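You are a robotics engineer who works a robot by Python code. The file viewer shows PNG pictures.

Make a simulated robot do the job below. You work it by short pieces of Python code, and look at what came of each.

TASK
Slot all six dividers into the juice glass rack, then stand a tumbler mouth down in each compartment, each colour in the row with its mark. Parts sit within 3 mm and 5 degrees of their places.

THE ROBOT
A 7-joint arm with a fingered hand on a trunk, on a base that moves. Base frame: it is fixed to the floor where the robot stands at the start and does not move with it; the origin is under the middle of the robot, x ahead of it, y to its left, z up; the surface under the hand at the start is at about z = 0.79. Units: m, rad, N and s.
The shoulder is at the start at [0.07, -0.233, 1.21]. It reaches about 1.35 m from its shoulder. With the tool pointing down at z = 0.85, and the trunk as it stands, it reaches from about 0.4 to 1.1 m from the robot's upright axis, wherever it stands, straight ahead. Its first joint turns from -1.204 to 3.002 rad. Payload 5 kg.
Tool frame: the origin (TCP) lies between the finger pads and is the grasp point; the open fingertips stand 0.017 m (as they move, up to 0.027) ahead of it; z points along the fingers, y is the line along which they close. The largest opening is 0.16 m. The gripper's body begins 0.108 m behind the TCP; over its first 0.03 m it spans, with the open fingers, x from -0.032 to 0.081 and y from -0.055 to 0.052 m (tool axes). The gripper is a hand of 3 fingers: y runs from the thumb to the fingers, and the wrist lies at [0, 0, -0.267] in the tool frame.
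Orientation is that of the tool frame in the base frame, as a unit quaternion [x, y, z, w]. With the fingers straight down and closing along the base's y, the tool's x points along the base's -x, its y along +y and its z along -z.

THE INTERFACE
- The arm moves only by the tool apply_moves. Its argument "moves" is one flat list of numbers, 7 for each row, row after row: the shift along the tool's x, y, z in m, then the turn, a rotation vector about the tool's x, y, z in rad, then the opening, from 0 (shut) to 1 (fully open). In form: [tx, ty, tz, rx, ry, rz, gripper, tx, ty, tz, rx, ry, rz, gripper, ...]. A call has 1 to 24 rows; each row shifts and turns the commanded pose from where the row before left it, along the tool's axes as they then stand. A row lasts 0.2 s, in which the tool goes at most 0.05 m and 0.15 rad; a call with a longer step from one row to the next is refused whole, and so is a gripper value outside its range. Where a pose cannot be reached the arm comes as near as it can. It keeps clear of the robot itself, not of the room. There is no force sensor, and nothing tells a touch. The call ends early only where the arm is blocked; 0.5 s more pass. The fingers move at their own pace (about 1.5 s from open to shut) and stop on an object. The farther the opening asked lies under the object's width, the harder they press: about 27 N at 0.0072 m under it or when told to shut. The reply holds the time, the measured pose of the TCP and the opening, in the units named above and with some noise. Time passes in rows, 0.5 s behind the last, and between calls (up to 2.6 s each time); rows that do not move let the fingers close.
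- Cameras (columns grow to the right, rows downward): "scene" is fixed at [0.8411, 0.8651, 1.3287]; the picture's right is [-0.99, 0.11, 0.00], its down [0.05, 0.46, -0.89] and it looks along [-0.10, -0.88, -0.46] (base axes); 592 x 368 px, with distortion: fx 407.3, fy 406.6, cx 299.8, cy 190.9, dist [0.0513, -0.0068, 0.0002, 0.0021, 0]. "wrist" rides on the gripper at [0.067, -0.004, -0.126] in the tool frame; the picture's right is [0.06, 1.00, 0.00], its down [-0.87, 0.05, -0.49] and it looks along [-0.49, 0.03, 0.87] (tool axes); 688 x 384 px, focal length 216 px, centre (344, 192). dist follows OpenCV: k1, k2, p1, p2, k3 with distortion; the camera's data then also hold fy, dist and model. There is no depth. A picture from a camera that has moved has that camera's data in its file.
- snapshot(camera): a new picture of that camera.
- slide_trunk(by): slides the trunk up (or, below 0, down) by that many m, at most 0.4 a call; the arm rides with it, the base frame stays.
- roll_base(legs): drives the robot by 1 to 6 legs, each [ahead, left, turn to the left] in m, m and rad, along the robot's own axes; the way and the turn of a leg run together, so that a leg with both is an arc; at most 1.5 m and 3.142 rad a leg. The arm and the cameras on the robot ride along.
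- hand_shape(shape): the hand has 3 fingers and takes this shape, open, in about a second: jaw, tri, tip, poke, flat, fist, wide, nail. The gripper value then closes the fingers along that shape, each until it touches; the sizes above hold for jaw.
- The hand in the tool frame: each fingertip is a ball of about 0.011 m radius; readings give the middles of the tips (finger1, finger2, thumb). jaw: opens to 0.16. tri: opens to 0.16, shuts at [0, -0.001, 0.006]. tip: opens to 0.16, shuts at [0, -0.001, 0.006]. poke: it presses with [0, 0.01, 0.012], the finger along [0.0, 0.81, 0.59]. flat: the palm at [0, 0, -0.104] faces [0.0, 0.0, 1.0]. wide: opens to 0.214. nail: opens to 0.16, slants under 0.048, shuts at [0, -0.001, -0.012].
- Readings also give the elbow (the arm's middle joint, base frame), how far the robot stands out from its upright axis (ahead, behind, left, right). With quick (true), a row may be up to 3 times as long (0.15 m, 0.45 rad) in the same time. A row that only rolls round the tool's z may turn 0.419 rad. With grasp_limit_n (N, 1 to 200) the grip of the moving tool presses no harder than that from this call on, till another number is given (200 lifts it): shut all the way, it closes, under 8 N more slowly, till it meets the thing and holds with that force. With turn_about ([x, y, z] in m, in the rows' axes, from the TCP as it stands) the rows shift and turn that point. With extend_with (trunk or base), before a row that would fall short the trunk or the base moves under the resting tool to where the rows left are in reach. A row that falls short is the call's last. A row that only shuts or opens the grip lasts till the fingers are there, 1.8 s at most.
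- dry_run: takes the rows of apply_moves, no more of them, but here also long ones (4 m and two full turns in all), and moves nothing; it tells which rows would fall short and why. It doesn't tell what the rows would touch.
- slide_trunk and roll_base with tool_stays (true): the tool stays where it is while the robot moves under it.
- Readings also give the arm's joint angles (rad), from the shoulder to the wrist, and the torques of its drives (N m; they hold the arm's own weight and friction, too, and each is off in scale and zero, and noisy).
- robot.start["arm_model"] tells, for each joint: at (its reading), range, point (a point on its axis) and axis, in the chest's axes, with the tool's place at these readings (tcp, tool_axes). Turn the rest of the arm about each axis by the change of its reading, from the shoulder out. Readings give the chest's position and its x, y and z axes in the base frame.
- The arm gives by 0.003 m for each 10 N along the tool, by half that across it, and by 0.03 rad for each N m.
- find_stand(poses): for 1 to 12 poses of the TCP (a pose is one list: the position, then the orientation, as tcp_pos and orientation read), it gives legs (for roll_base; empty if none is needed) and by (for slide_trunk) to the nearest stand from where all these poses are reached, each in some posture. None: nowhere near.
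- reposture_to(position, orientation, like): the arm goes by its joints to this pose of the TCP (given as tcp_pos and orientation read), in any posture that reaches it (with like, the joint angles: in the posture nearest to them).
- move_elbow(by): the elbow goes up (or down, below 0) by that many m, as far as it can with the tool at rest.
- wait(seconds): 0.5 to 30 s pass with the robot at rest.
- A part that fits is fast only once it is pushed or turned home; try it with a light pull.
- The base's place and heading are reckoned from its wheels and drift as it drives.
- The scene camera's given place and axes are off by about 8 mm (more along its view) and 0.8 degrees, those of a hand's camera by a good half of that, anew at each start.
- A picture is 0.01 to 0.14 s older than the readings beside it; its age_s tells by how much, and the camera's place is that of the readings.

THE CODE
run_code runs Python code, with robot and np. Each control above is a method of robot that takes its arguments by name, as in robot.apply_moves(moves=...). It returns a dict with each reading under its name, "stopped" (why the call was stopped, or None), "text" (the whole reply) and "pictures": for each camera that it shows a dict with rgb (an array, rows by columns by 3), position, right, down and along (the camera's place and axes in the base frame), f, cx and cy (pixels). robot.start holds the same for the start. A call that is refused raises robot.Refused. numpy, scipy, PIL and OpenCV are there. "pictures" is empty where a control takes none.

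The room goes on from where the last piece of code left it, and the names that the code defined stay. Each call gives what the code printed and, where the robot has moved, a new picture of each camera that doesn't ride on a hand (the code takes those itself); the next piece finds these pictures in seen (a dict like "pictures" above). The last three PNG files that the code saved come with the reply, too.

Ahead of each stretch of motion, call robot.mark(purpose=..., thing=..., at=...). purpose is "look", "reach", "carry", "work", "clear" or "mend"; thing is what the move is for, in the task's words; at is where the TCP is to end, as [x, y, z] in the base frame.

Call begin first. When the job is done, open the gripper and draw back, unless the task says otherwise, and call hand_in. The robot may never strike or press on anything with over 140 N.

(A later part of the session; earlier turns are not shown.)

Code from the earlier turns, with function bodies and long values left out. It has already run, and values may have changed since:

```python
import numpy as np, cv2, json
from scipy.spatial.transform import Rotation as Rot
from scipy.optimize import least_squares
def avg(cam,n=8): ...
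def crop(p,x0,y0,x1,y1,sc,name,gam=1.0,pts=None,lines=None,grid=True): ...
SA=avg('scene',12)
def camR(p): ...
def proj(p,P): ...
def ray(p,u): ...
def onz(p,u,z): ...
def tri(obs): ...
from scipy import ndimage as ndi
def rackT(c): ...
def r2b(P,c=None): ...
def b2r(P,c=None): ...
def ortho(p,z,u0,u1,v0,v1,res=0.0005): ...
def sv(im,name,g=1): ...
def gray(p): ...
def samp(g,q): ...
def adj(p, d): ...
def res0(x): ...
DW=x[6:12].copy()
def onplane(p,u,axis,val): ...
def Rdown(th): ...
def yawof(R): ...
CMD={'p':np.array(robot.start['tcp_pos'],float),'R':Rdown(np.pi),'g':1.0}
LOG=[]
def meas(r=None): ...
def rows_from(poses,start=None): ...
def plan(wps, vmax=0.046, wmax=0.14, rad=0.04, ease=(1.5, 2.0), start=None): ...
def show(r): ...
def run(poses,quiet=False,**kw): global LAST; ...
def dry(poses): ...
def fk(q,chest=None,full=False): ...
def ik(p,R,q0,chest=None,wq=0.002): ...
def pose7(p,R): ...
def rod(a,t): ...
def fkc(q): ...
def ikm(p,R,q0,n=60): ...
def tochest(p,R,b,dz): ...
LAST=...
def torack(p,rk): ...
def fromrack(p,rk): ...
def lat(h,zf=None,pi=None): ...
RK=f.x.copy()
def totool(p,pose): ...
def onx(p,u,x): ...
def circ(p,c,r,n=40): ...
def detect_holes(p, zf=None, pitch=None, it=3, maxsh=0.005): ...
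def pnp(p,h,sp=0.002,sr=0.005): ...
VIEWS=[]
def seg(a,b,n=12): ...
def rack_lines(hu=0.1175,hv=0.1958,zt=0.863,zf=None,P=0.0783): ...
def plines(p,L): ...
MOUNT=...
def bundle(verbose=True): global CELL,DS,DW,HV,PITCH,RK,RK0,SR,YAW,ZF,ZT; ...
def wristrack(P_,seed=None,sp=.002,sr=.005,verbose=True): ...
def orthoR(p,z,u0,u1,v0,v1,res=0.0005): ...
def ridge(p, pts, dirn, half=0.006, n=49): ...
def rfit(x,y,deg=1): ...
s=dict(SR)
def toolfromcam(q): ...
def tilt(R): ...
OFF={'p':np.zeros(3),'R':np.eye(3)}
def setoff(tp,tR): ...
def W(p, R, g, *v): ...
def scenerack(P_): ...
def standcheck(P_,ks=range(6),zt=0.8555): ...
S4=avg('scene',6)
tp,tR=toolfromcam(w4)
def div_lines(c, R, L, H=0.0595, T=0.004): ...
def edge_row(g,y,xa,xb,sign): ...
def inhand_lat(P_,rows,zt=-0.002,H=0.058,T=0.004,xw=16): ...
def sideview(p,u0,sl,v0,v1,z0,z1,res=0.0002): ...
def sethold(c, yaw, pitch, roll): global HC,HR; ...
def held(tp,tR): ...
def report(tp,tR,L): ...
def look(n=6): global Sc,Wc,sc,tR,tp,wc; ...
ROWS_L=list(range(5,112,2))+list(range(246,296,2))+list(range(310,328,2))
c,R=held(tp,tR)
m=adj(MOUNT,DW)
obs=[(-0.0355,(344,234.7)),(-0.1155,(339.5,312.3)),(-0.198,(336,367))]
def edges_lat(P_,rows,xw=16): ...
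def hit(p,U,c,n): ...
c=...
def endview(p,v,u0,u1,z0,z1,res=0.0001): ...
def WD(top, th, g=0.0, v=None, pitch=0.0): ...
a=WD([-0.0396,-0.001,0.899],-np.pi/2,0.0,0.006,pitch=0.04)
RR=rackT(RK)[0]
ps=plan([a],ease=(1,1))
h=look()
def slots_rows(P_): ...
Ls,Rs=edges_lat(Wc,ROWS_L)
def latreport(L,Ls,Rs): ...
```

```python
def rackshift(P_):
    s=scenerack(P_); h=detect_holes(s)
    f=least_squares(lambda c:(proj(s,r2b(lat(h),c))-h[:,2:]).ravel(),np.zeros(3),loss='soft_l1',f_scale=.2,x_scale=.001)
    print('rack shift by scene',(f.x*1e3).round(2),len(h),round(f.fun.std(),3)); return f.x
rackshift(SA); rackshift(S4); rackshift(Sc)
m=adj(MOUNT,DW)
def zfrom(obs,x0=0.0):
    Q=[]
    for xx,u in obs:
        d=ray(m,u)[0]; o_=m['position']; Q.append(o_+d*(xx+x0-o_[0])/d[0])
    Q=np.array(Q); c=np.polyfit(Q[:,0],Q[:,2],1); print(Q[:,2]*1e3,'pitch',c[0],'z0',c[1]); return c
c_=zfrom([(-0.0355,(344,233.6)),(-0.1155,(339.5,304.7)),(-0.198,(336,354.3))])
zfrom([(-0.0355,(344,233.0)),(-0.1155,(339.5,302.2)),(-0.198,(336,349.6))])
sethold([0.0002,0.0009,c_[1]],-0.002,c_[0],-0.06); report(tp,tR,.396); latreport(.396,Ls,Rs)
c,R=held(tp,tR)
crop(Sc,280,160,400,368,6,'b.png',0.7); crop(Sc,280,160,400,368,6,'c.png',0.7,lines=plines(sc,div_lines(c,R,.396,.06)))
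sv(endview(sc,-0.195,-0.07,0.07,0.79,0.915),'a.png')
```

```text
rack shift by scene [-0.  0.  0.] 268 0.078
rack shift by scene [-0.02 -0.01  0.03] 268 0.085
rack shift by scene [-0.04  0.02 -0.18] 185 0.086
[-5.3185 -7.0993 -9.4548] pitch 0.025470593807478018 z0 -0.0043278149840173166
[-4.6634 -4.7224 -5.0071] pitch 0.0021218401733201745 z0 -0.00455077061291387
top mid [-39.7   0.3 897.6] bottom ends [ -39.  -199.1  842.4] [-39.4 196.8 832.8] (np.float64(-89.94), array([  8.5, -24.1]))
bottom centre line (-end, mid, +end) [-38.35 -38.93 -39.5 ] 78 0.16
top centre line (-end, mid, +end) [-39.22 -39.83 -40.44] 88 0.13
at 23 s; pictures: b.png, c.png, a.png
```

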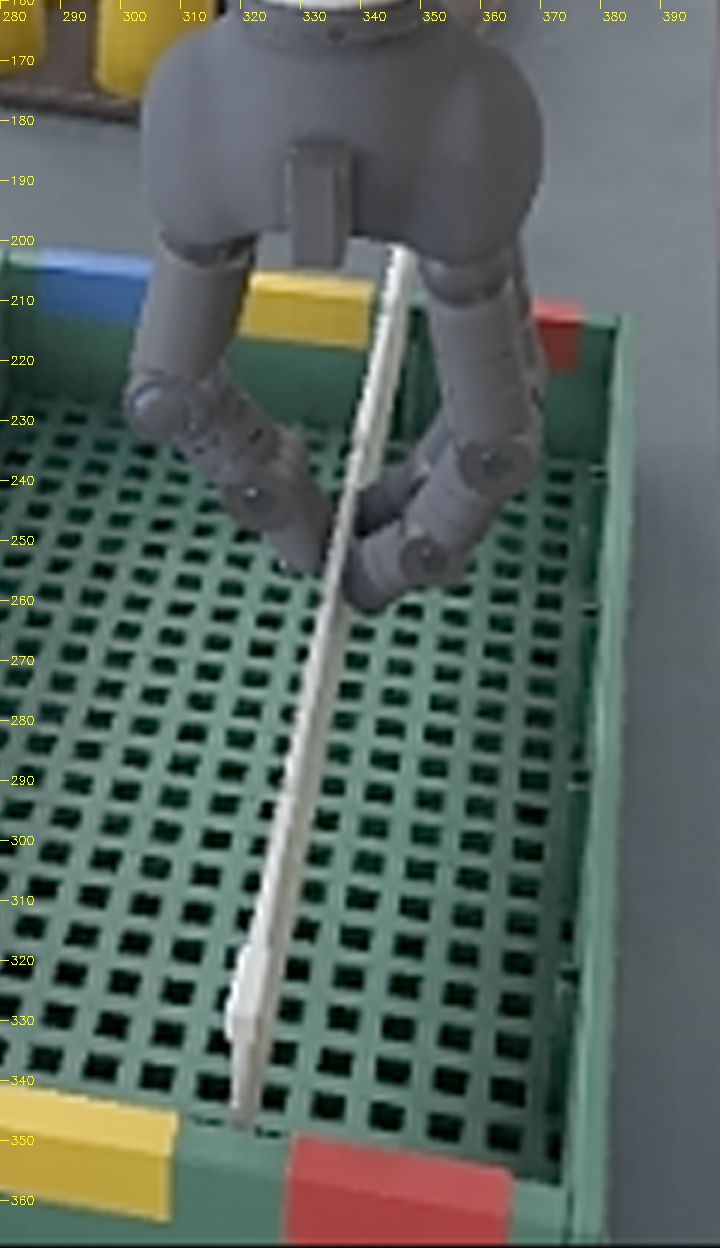

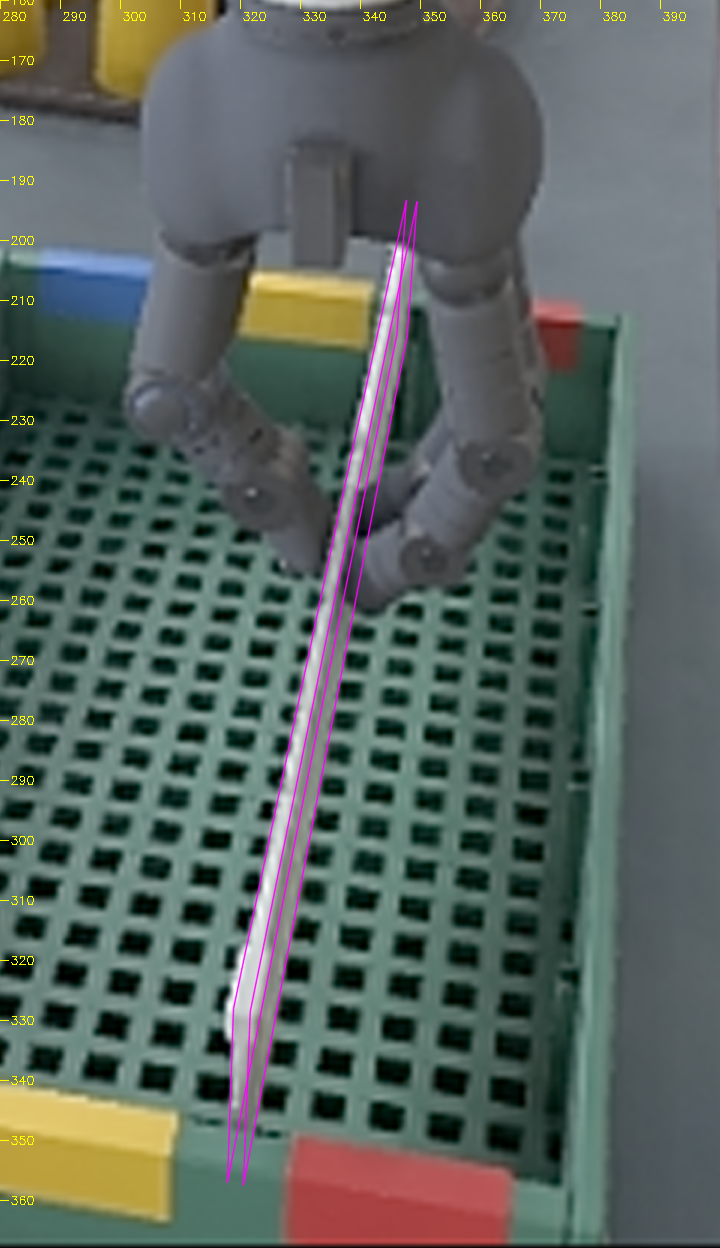

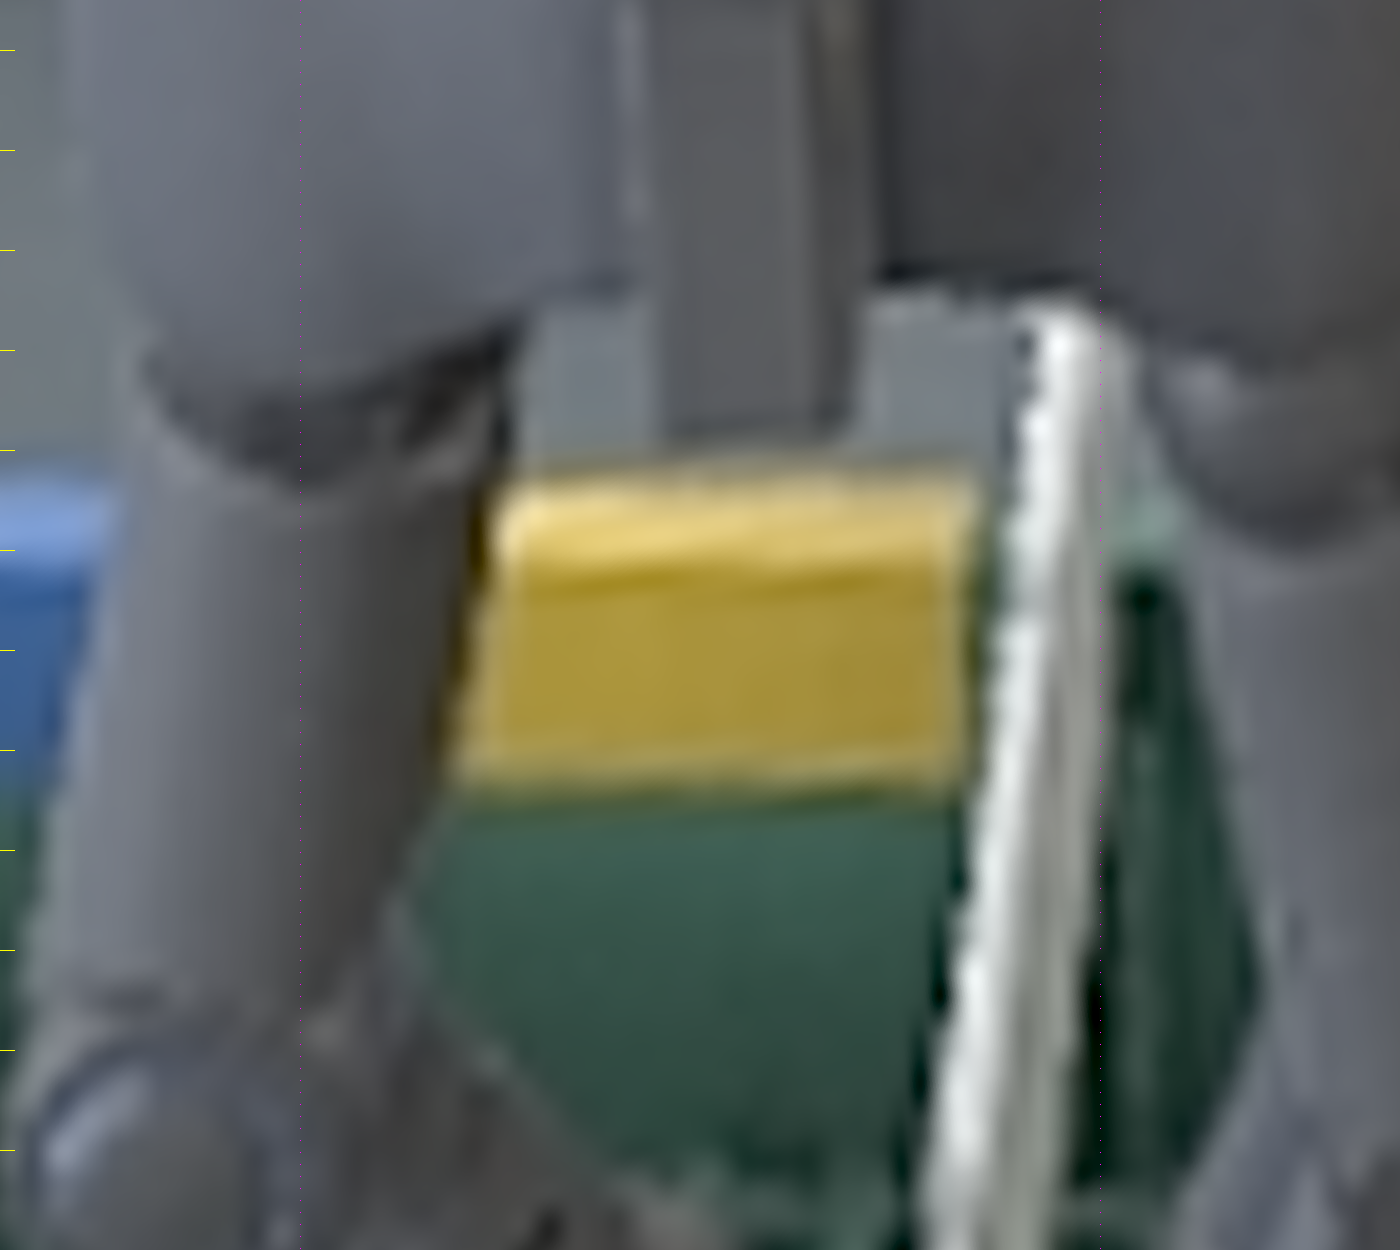

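```python
def fit_lat(Ls,Rs,x0,z0,pitch):
    m=adj(MOUNT,DW); n=np.array([-pitch,0,1.]); roll=-0.055
    for _ in range(2):
        T=hit(m,Rs,np.array([x0,0,z0]),n); B=hit(m,Ls,np.array([x0,0,z0+0.06]),n)
        ct,_,_=rfit(T[:,0],T[:,1]-0.002); cb,_,_=rfit(B[:,0],B[:,1]+0.002)
        xm=-0.02; roll=(np.polyval(cb,xm)-np.polyval(ct,xm))/0.06; yaw=(ct[0]+cb[0])/2
    sethold([x0,np.polyval(ct,xm)-yaw*xm,z0],yaw,pitch,roll); print('hold',(HC*1e3).round(2),'yaw',round(yaw,4),'pitch',round(pitch,4),'roll',round(roll,4),'slopes',ct[0].round(4),cb[0].round(4))
fit_lat(Ls,Rs,0.0002,c_[1],c_[0]); setoff(tp,tR); report(tp,tR,.396)
robot.mark(purpose='carry',thing='first long divider',at=[float(v) for v in r2b([-0.04,0,0.852])[0]])
ps=plan([WD([-0.0397,0,0.8978],-np.pi/2,0.0,0.003,pitch=-0.024)],ease=(.1,.1))+[WD([-0.0397,0,0.8978],-np.pi/2,0.0,pitch=-0.024)]
ps+=plan([WD([-0.0397,0,0.886],-np.pi/2,0.0,0.004,pitch=0.0)],ease=(1,1),start=ps[-1]); print(len(ps)); run(ps)
h=look(); Ls,Rs=edges_lat(Wc,ROWS_L)
crop(Wc,250,220,430,384,7,'a.png',0.9); crop(Sc,280,160,400,368,6,'b.png',0.7)
```

```text
hold [ 0.2   1.02 -4.33] yaw -0.004 pitch 0.0255 roll -0.0663 slopes -0.0041 -0.0039
OFF mm [-0.9  2.   0.3] mrad [1.3 2.9 1.1]
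top mid [-39.8   0.3 897.6] bottom ends [ -38.3 -199.1  842.3] [-39.5 196.8 832.8] (np.float64(-89.83), array([ 14.8, -24. ]))
6
t 24.9 stop None tcp [0.7099 0.2692 0.8834] rack [-0.0393  0.0009  0.8834] err mm [-0.3  3.1  2. ] mrad [-5.6  4.9 -2.2] w 0.0002 
  q [1.59, 0.55, -2.119, 1.845, -1.063, -0.058, 0.271] tq [45.44, 0.71, 7.12, 1.3, -2.51, 1.13, -0.45] base [0.0277, 0.2482, 0.26]
holes 106 rms 0.11 cam shift mm [ 1.9 -0.3  0.2] mrad [ 0.2  0.4 -0.7]
tool [-40.    1.7 883.2] (np.float64(-90.25), array([-66.7, -33.6]))
at 25 s; pictures: scene, a.png, b.png
```

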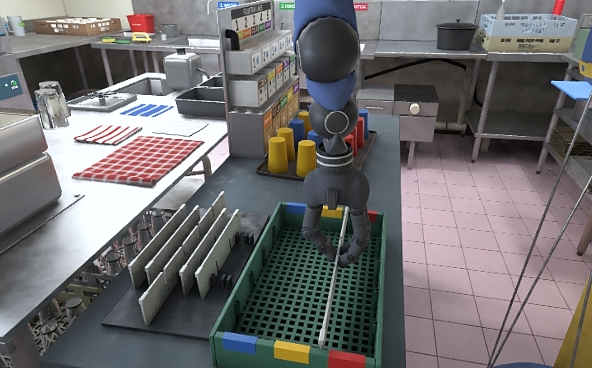

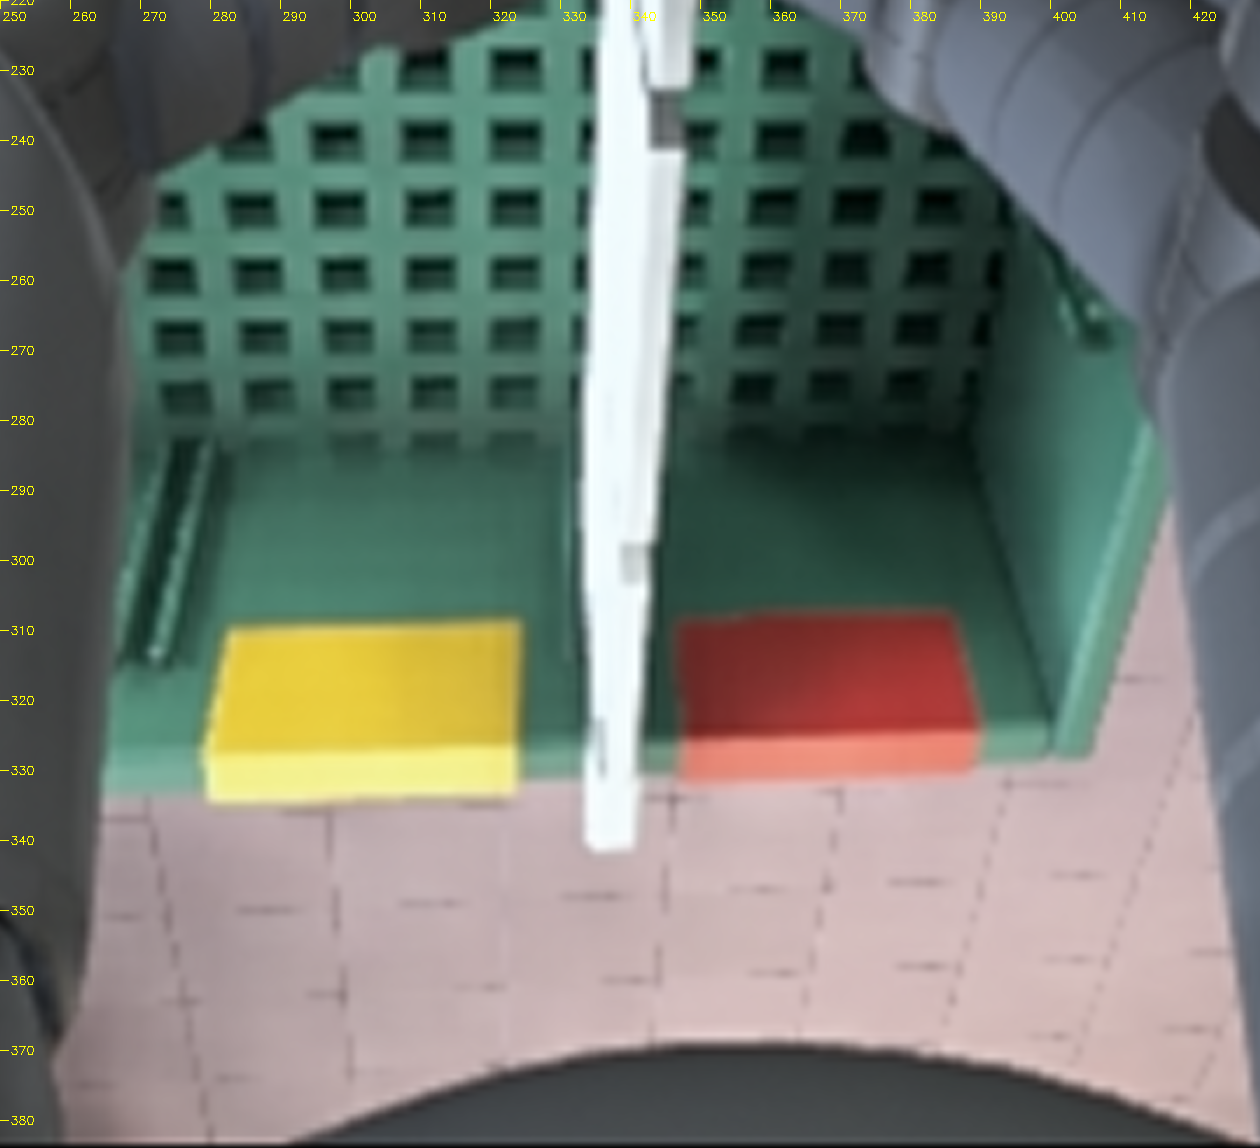

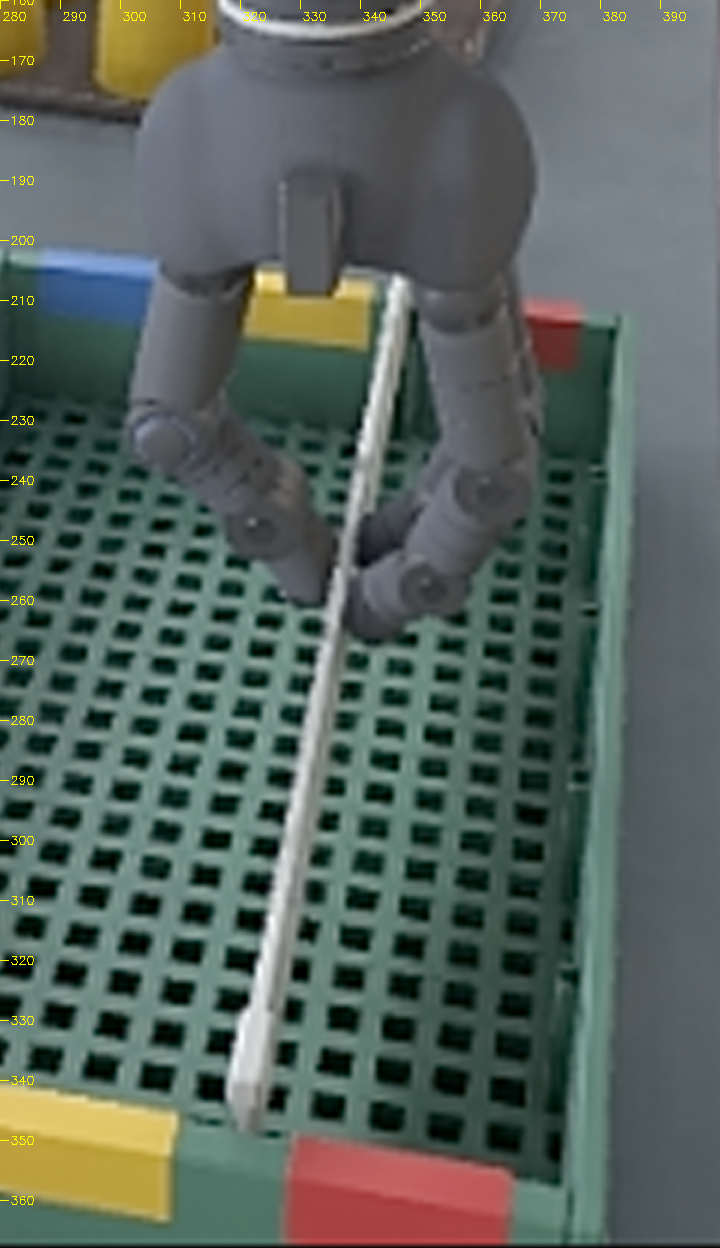

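```python
def edge_col(P_,ya,yb,sign,hc=None):
    # an edge across the divider's top face, searched along its middle line
    m=adj(MOUNT,DW); g=P_['rgb'].astype(float)[...,0]; ys=np.arange(ya,yb,0.1)
    xx=np.linspace(0.1,-0.3,200); cl=proj(m,HC+np.outer(xx,HR[:,0])); xs=np.interp(ys,cl[:,1],cl[:,0])
    v=np.mean([ndi.map_coordinates(g,[ys,xs+d],order=3) for d in (-0.7,0,0.7)],0); d=np.gradient(ndi.gaussian_filter1d(v,5))*sign
    k=d.argmax(); return (xs[k],ys[k]),d[k]*10
def fit_long(P_,x0=0.0002):
    global Ls,Rs
    e1=edge_col(P_,226,239,-1); e2=edge_col(P_,292,318,-1); e3=edge_col(P_,325,368.5,-1); print('rows',[(round(e[0][1],1),round(e[1],1)) for e in (e1,e2,e3)],edge_col(P_,112,124,-1))
    c_=zfrom([(-0.0355,e1[0]),(-0.1155,e2[0]),(-0.198,e3[0])],x0)
    Ls,Rs=edges_lat(P_,[y for y in ROWS_L if y<e2[0][1]-3]); fit_lat(Ls,Rs,x0,c_[1],c_[0])
fit_long(Wc,0.0); report(tp,tR,.396); latreport(.396,Ls,Rs)
c,R=held(tp,tR)
crop(Sc,280,160,400,368,6,'c.png',0.7,lines=plines(sc,div_lines(c,R,.396,.06)))
sv(endview(sc,-0.195,-0.07,0.07,0.79,0.915),'a.png'); crop(Sc,325,195,365,250,20,'b.png',0.7)
```

```text
rows [(np.float64(232.6), np.float64(69.6)), (np.float64(297.5), np.float64(29.5)), (np.float64(341.4), np.float64(30.5))] ((np.float64(352.95609919505176), np.float64(121.69999999999945)), np.float64(68.86229018899101))
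[-4.1569 -0.0593  3.1866] pitch -0.045160290917668634 z0 -0.005596867314012073
hold [ 0.    1.36 -5.6 ] yaw -0.0046 pitch -0.0452 roll -0.1026 slopes -0.0051 -0.004
top mid [-41.    1.9 888.8] bottom ends [ -38.2 -200.2  844.6] [-39.5 194.6 813.5] (np.float64(-89.81), array([ 35.7, -78.4]))
bottom centre line (-end, mid, +end) [-38.3  -38.83 -39.36] 79 0.23
top centre line (-end, mid, +end) [-40.24 -40.99 -41.74] 79 0.13
at 25 s; pictures: c.png, a.png, b.png
```

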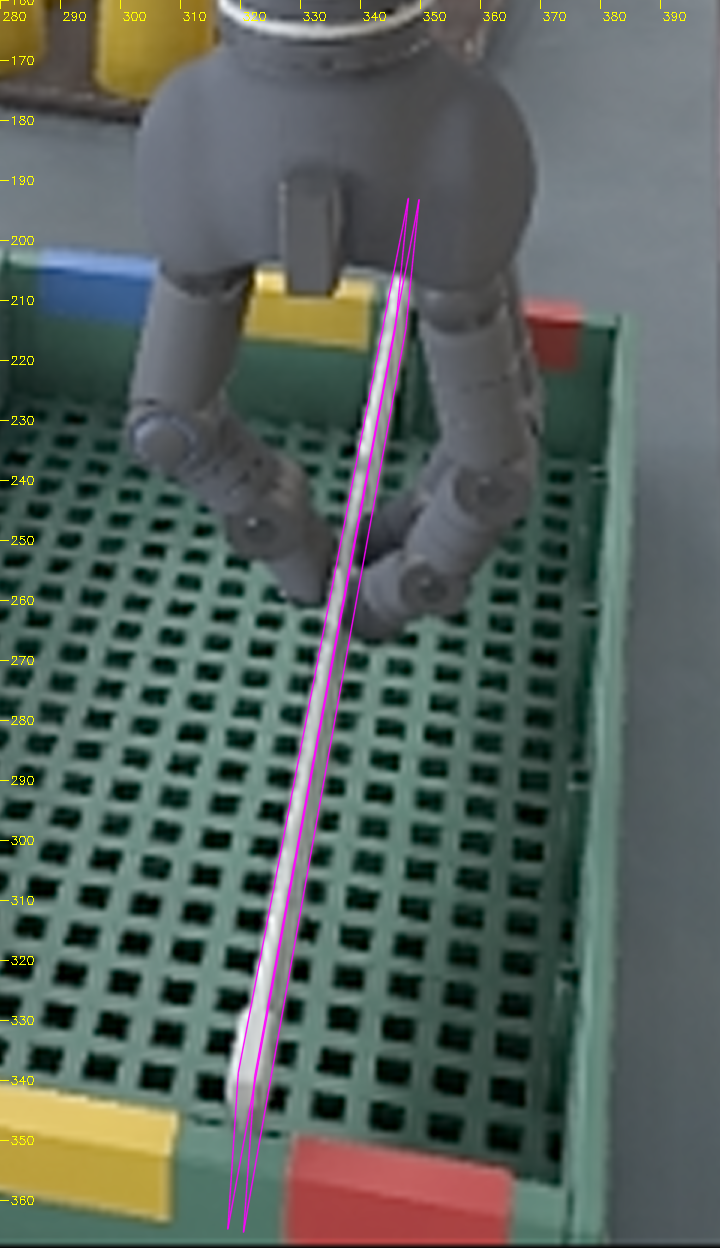

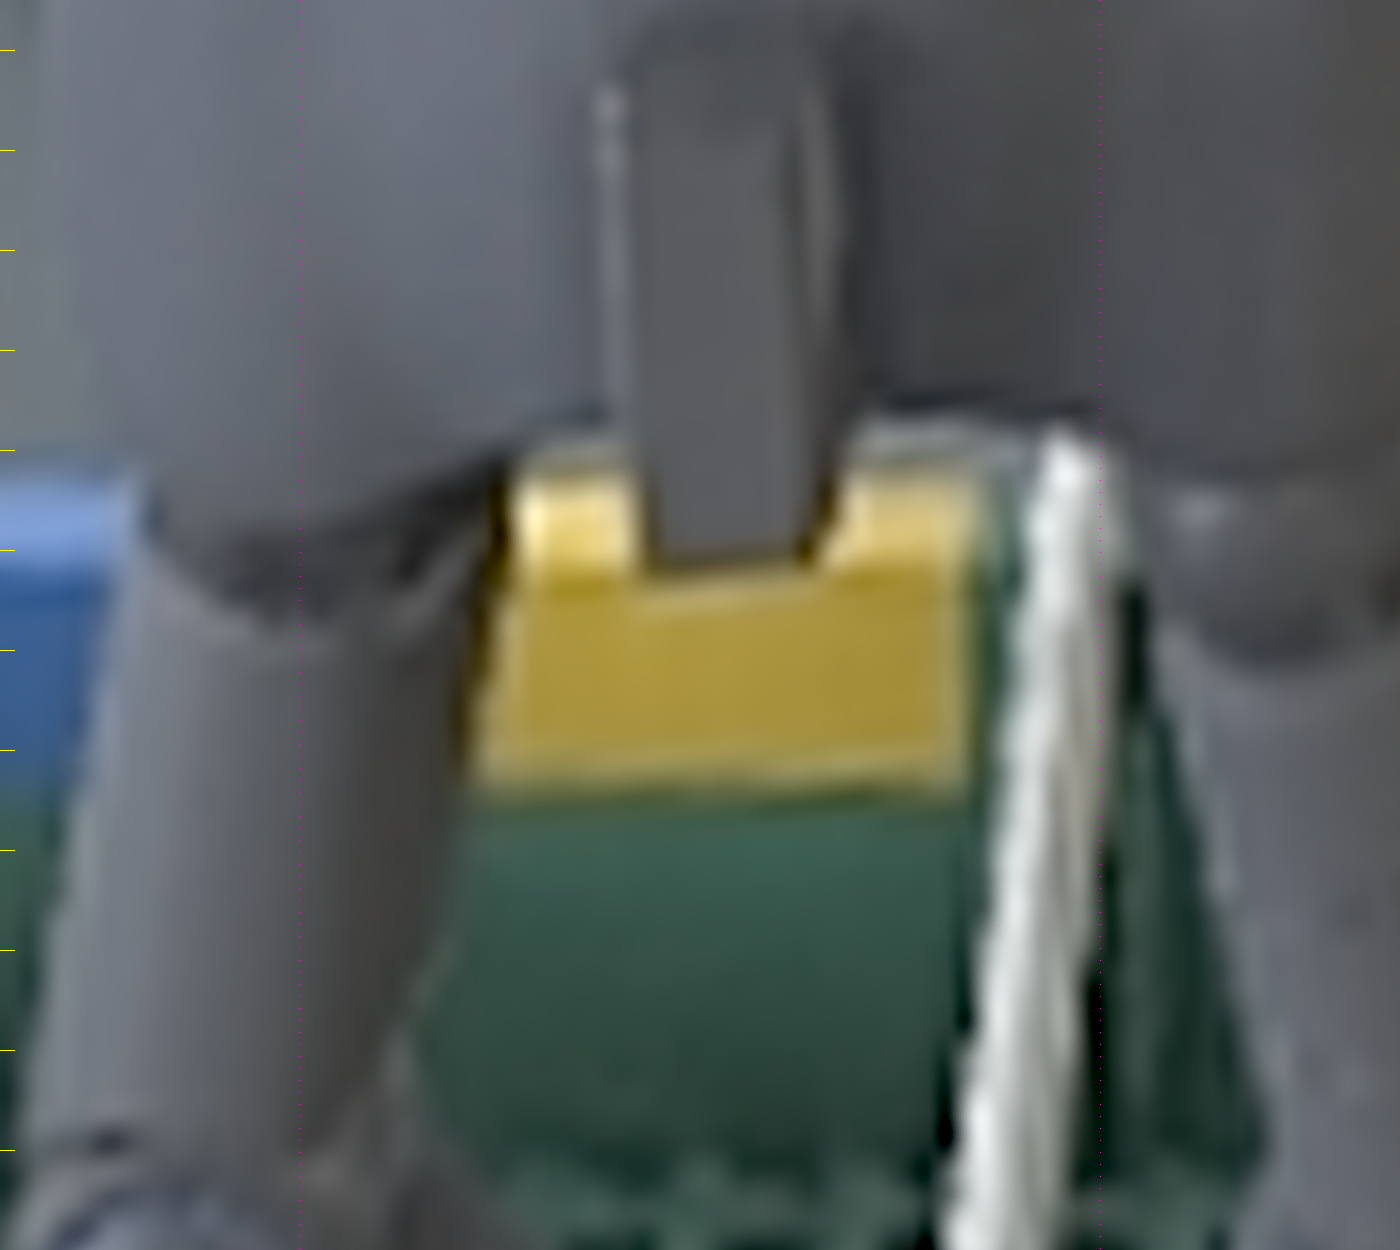

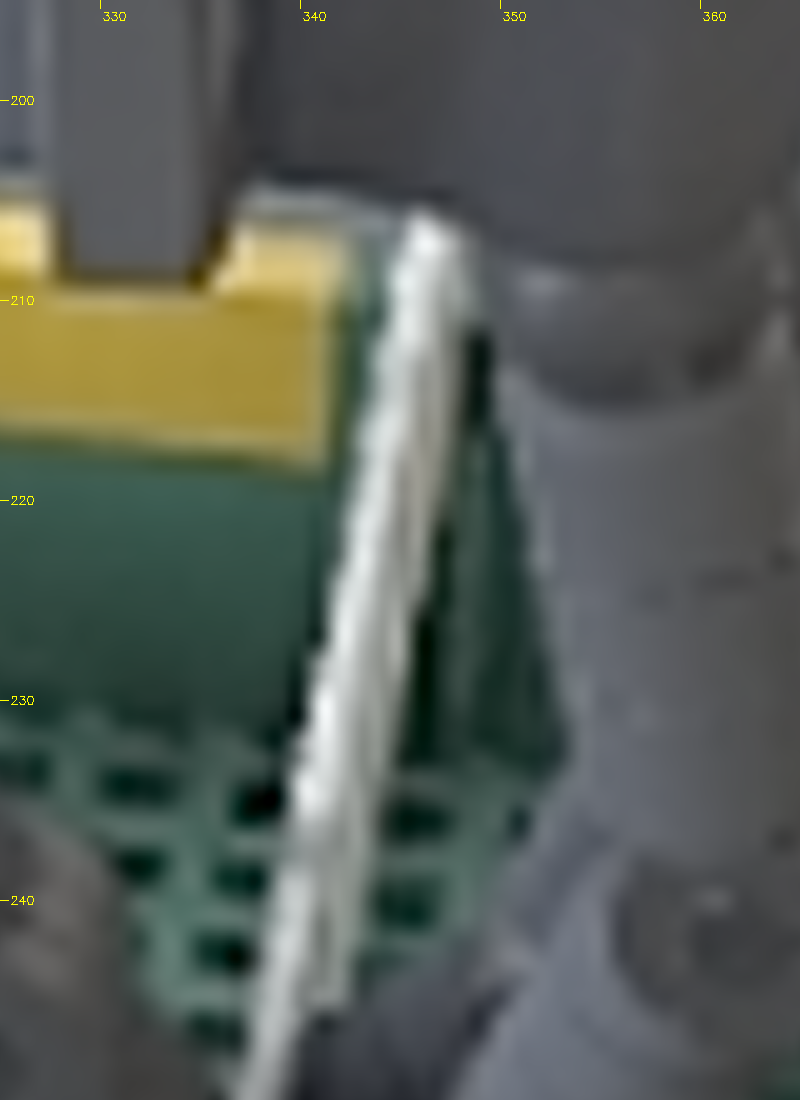

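```python
robot.mark(purpose='mend',thing='first long divider',at=[float(v) for v in r2b([-0.04,0,0.883])[0]])
OFF['p']=np.array([-0.0009,0.002,0.001]); OFF['R']=Rot.from_rotvec([0.001,0.003,0.000]).as_matrix()
sethold([0.0,0.001,-0.005],-0.003,-0.01,-0.068)
a=WD([-0.0403,0.001,0.889],-np.pi/2-0.002,0.0,pitch=-0.066)
b=WD([-0.0413,0.001,0.8885],-np.pi/2-0.007,0.0,pitch=-0.06)
print(Rot.from_matrix(CMD['R'].T@a[1]).as_rotvec(),b2r(a[0])-b2r(CMD['p']))
ps=plan([a],ease=(1,1),vmax=0.003,wmax=0.015); ps+=plan([b],ease=(1,1),vmax=0.0005,start=ps[-1]); print(len(ps)); run(ps)
h=look(); fit_long(Wc,0.0); report(tp,tR,.396); latreport(.396,Ls,Rs)
crop(Wc,250,220,430,384,5,'a.png',0.9); crop(Sc,280,160,400,368,5,'b.png',0.7)
```

```text
[-0.0015  0.0301  0.0043] [[-0.0007  0.0006  0.0016]]
8
t 26.7 stop None tcp [0.7085 0.2697 0.8847] rack [-0.0408  0.001   0.8847] err mm [-0.3  2.4  2.2] mrad [-3.9  0.6  3.1] w 0.0002 
  q [1.59, 0.539, -2.119, 1.838, -1.079, -0.049, 0.283] tq [45.29, -2.7, 8.88, 1.4, -1.59, 1.48, -0.32] base [0.0277, 0.2481, 0.26]
holes 109 rms 0.101 cam shift mm [ 1.6  0.6 -0.9] mrad [-0.9 -1.3  1.1]
tool [-40.6   1.8 883.9] (np.float64(-90.44), array([-66.2, -53.8]))
rows [(np.float64(232.8), np.float64(64.8)), (np.float64(300.4), np.float64(13.8)), (np.float64(345.8), np.float64(31.5))] ((np.float64(353.2448618710692), np.float64(120.7999999999995)), np.float64(75.20995820072748))
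[-4.3838 -2.9484 -1.2651] pitch -0.019197989606855027 z0 -0.00509914012021011
hold [ 0.    1.41 -5.1 ] yaw -0.0083 pitch -0.0192 roll -0.1138 slopes -0.0091 -0.0076
top mid [-41.7   2.1 889.1] bottom ends [ -38.5 -199.7  843.8] [-39.2 195.2 814.9] (np.float64(-89.89), array([ 47.1, -72.8]))
bottom centre line (-end, mid, +end) [-38.58 -38.82 -39.06] 79 0.2
top centre line (-end, mid, +end) [-41.15 -41.68 -42.21] 79 0.13
at 27 s; pictures: scene, a.png, b.png
```

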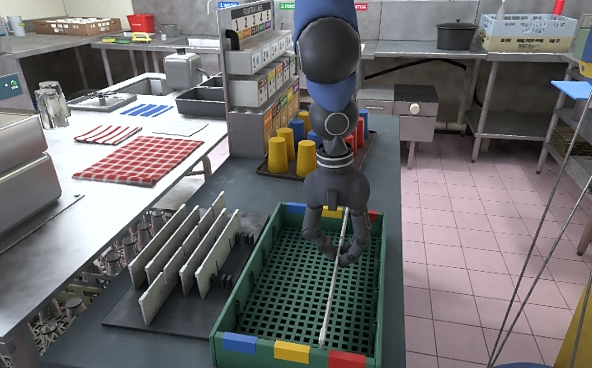

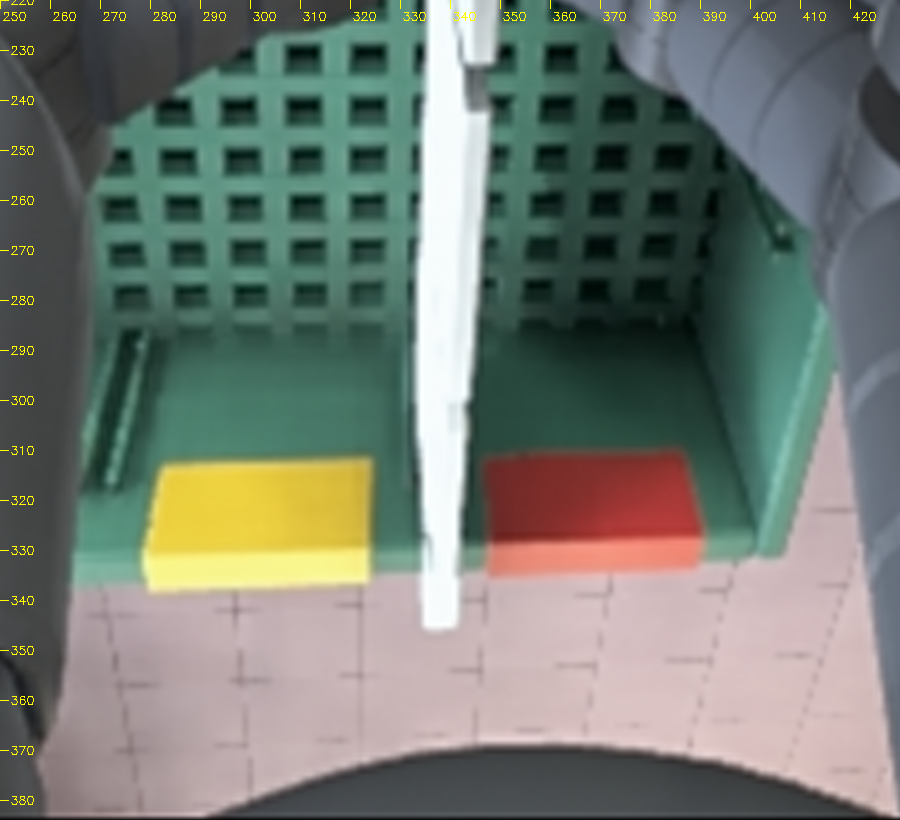

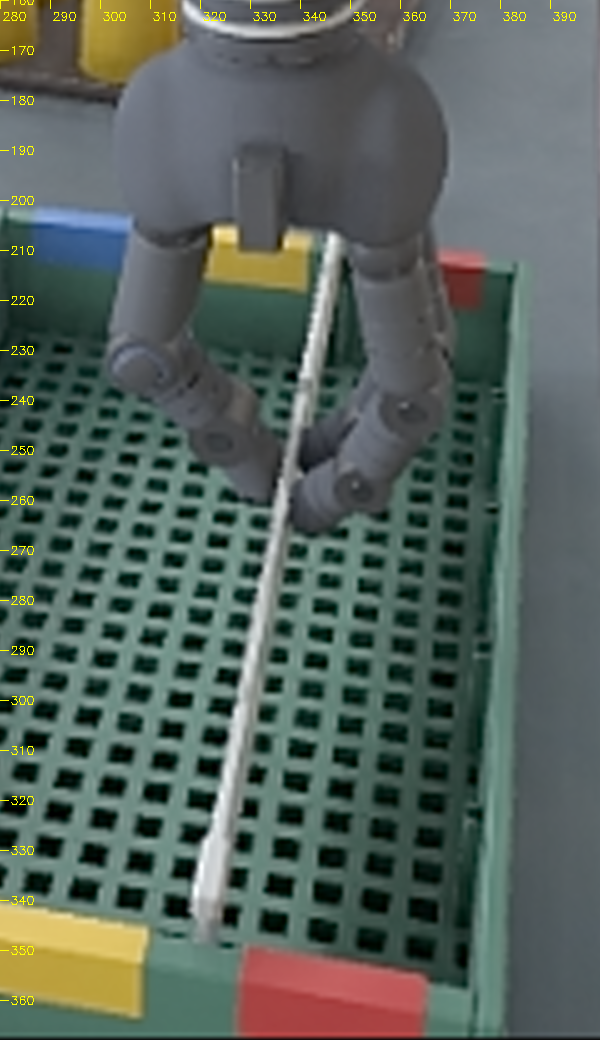

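```python
sethold([0.0,0.001,-0.0047],-0.003,0.03,-0.072)
a=WD([-0.040,0.0005,0.900],-np.pi/2,0.0,pitch=-0.045)
ps=plan([a],ease=(1,1),vmax=0.005,wmax=0.015); print(len(ps)); run(ps)
h=look(); fit_long(Wc,0.0); report(tp,tR,.396); latreport(.396,Ls,Rs)
crop(Wc,250,220,430,384,5,'a.png',0.9); crop(Sc,280,160,400,368,5,'b.png',0.7); sv(endview(sc,-0.195,-0.07,0.07,0.79,0.915),'c.png')
```

```text
4
t 27.9 stop None tcp [0.7075 0.2686 0.8967] rack [-0.0414 -0.0004  0.8967] err mm [-2.3  2.3  2.4] mrad [ 2.1  1.7 -0.4] w 0.0001 
  q [1.606, 0.532, -2.114, 1.838, -1.108, -0.021, 0.284] tq [48.13, -3.13, 11.71, 0.53, -0.75, 0.91, -0.08] base [0.0276, 0.2481, 0.26]
holes 125 rms 0.116 cam shift mm [ 1.7  0.5 -0.3] mrad [ 0.5 -0.6 -3.1]
tool [-40.    0.7 895.7] (np.float64(-90.08), array([-71.7, -72.6]))
rows [(np.float64(233.8), np.float64(57.5)), (np.float64(306.5), np.float64(23.8)), (np.float64(357.7), np.float64(37.4))] ((np.float64(353.0816759241556), np.float64(120.6999999999995)), np.float64(52.655108285762395))
[ -5.4764  -8.7589 -12.5668] pitch 0.04364632650084852 z0 -0.0038565216072966495
hold [ 0.    1.49 -3.86] yaw -0.0069 pitch 0.0436 roll -0.1091 slopes -0.0071 -0.0068
top mid [-41.2   1.  899.6] bottom ends [ -38.5 -198.7  845.4] [-39.5 197.2 834. ] (np.float64(-89.86), array([ 36.8, -28.9]))
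bottom centre line (-end, mid, +end) [-38.54 -39.   -39.47] 79 0.17
top centre line (-end, mid, +end) [-40.74 -41.26 -41.78] 79 0.12
at 28 s; pictures: scene, a.png, b.png, c.png
```

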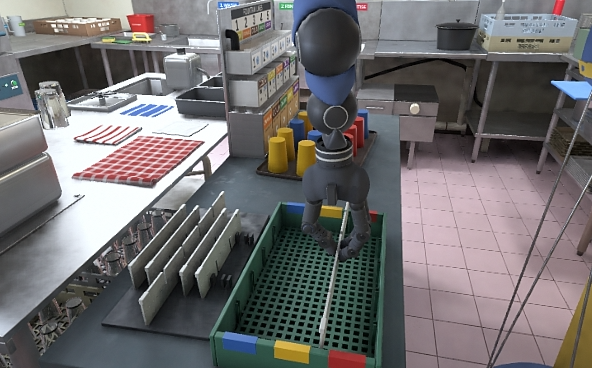

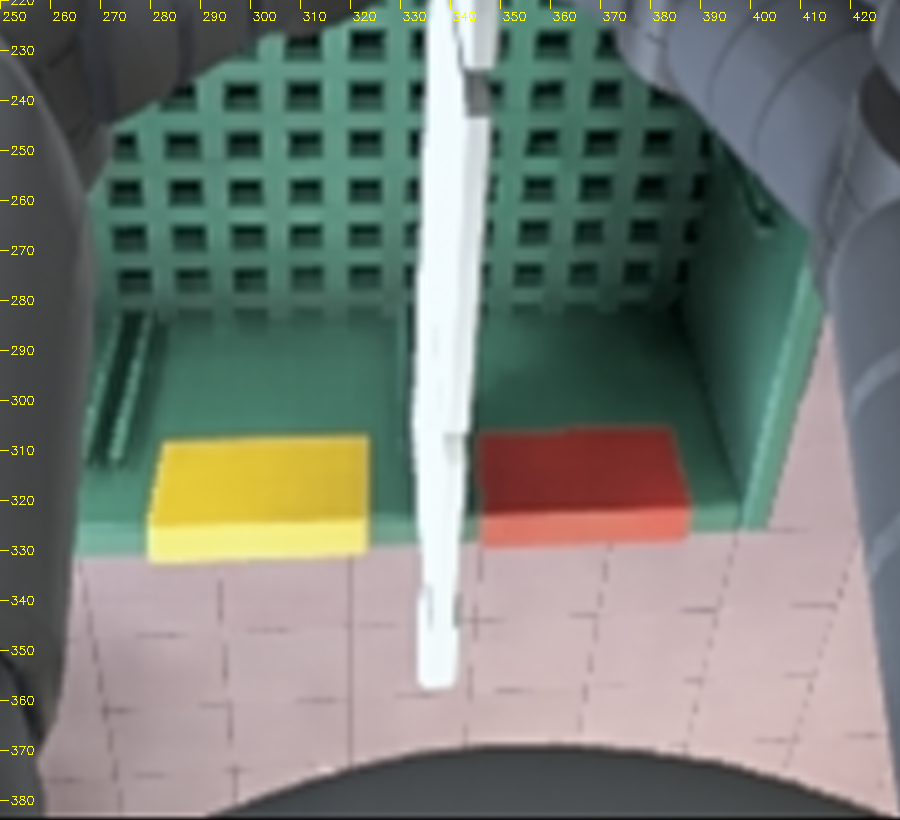

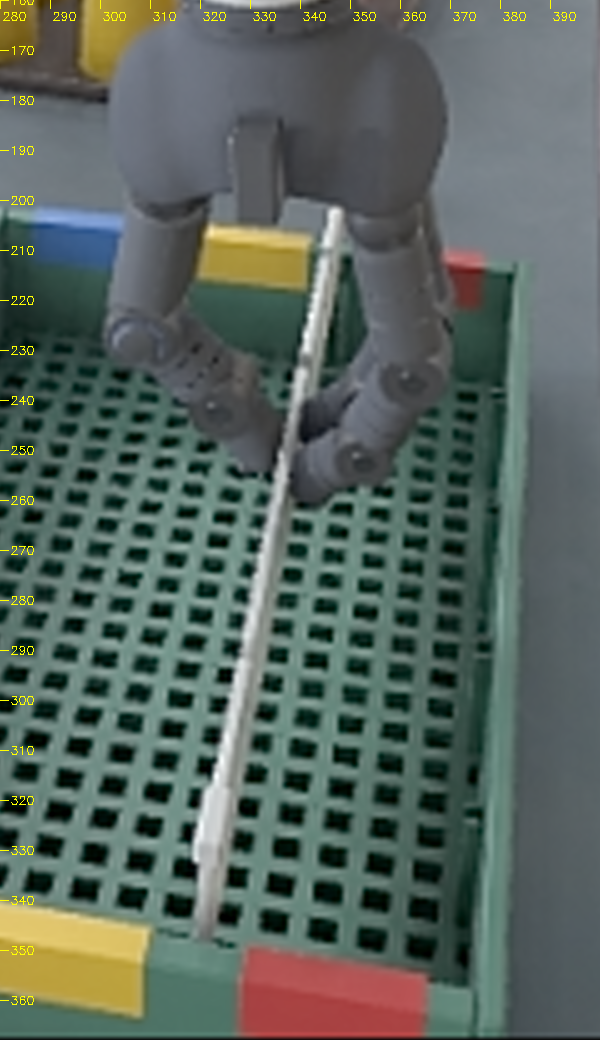

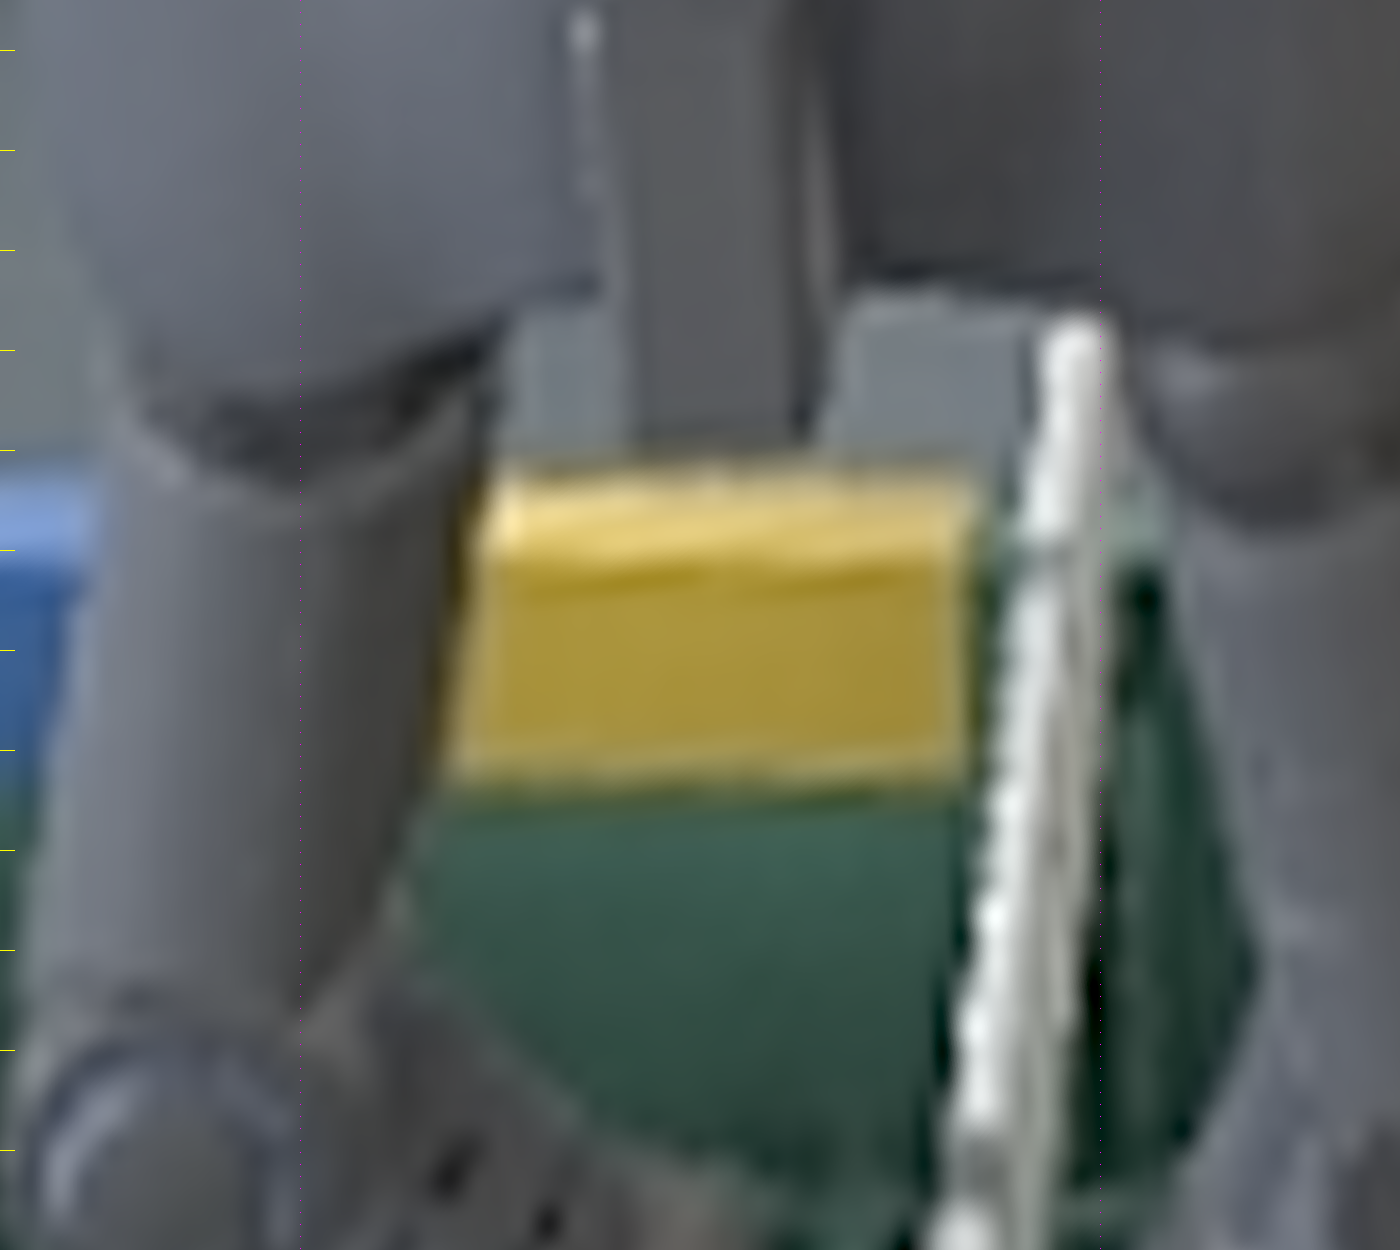

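```python
for c_,r in LOG:
    t=np.array(r['fingertips'])*1e3; print(r['time'],t.round(1).tolist(),r['joint torques'])
def jac(r):
    CA=np.array(r['chest axes']).T; p,R,J,O=fkc(np.array(r['joint angles'])); T=rackT(RK)[0].T@CA
    return np.vstack([T@J[:3],T@J[3:]])
print(jac(LAST).T.round(3))
print(LAST['text'])
```

```text
13.5 [[15.2, 16.5, 5.0], [-15.9, 16.4, 5.6], [-0.5, -18.0, 4.5]] [51.61, -3.34, 11.71, -2.58, 0.14, 0.53, -0.31]
15.1 [[15.8, 14.6, 7.5], [-14.1, 15.0, 6.3], [-0.3, -16.0, 4.9]] [51.92, -1.53, 11.74, -4.33, 0.31, 0.32, -0.37]
16.2 [[15.3, 9.2, 6.0], [-14.8, 9.3, 5.4], [0.6, -11.0, 3.9]] [54.73, -1.41, 12.73, -0.99, 0.38, 0.45, -0.2]
17.9 [[15.3, 9.2, 6.0], [-14.8, 9.3, 5.4], [0.6, -11.0, 3.9]] [52.43, -5.56, 13.93, -3.39, 0.26, 0.29, -0.12]
20.1 [[15.3, 9.2, 6.0], [-14.8, 9.3, 5.4], [0.6, -11.0, 3.9]] [49.28, -2.54, 12.84, -0.72, 0.3, 0.66, -0.32]
21.7 [[15.3, 9.2, 6.0], [-14.9, 9.6, 4.7], [0.6, -11.0, 3.9]] [43.48, -2.95, 11.78, -1.78, 2.2, -0.2, 0.04]
23.2 [[15.3, 9.2, 6.0], [-14.7, 9.0, 6.6], [0.6, -11.0, 3.9]] [50.33, -3.2, 11.03, 1.73, -0.48, 0.58, -0.17]
24.9 [[15.3, 9.2, 6.0], [-14.7, 9.0, 6.6], [0.6, -11.0, 3.9]] [45.44, 0.71, 7.12, 1.3, -2.51, 1.13, -0.45]
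26.7 [[15.3, 9.2, 6.0], [-14.7, 9.0, 6.6], [0.6, -11.0, 3.9]] [45.29, -2.7, 8.88, 1.4, -1.59, 1.48, -0.32]
27.9 [[15.3, 9.2, 6.0], [-14.7, 9.0, 6.6], [0.6, -11.0, 3.9]] [48.13, -3.13, 11.71, 0.53, -0.75, 0.91, -0.08]
[[ 0.481  0.312  0.589  0.546 -0.838 -0.003]
 [ 0.379 -0.432  0.001  0.027  0.021 -0.999]
 [-0.037  0.585  0.37   0.999  0.046  0.028]
 [-0.572 -0.124  0.04  -0.047  0.498  0.866]
 [-0.101  0.346 -0.018  0.956  0.273 -0.104]
 [-0.256 -0.073  0.022 -0.279  0.959 -0.051]
 [ 0.    -0.     0.    -0.066 -0.072 -0.995]]
time: 27.9
tcp_pos: [0.7075, 0.2686, 0.8967]
orientation: [-0.583, 0.811, 0.007, -0.051]
gripper_width: 0.0001
shape: jaw
fingertips: [[0.0153, 0.0092, 0.006], [-0.0147, 0.009, 0.0066], [0.0006, -0.011, 0.0039]]
joint angles: [1.606, 0.532, -2.114, 1.838, -1.108, -0.021, 0.284]
joint torques: [48.13, -3.13, 11.71, 0.53, -0.75, 0.91, -0.08]
elbow: [0.7069, -0.0805, 1.4733]
joints allow a turn about the tool's z of: [2.793, -3.316]
trunk travel left (down, up): [-0.861, 0.079]
robot x, y, heading: [0.0276, 0.2481, 0.26]
stands out: [0.768, 0.28, 0.28, 0.589]
chest position: [0.0361, 0.2463, 1.4748]
chest axes: [[0.967, 0.2549, -0.005], [-0.2549, 0.967, 0.0034], [0.0057, -0.002, 1.0]]
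at 28 s; pictures: none, as the robot has not moved
```

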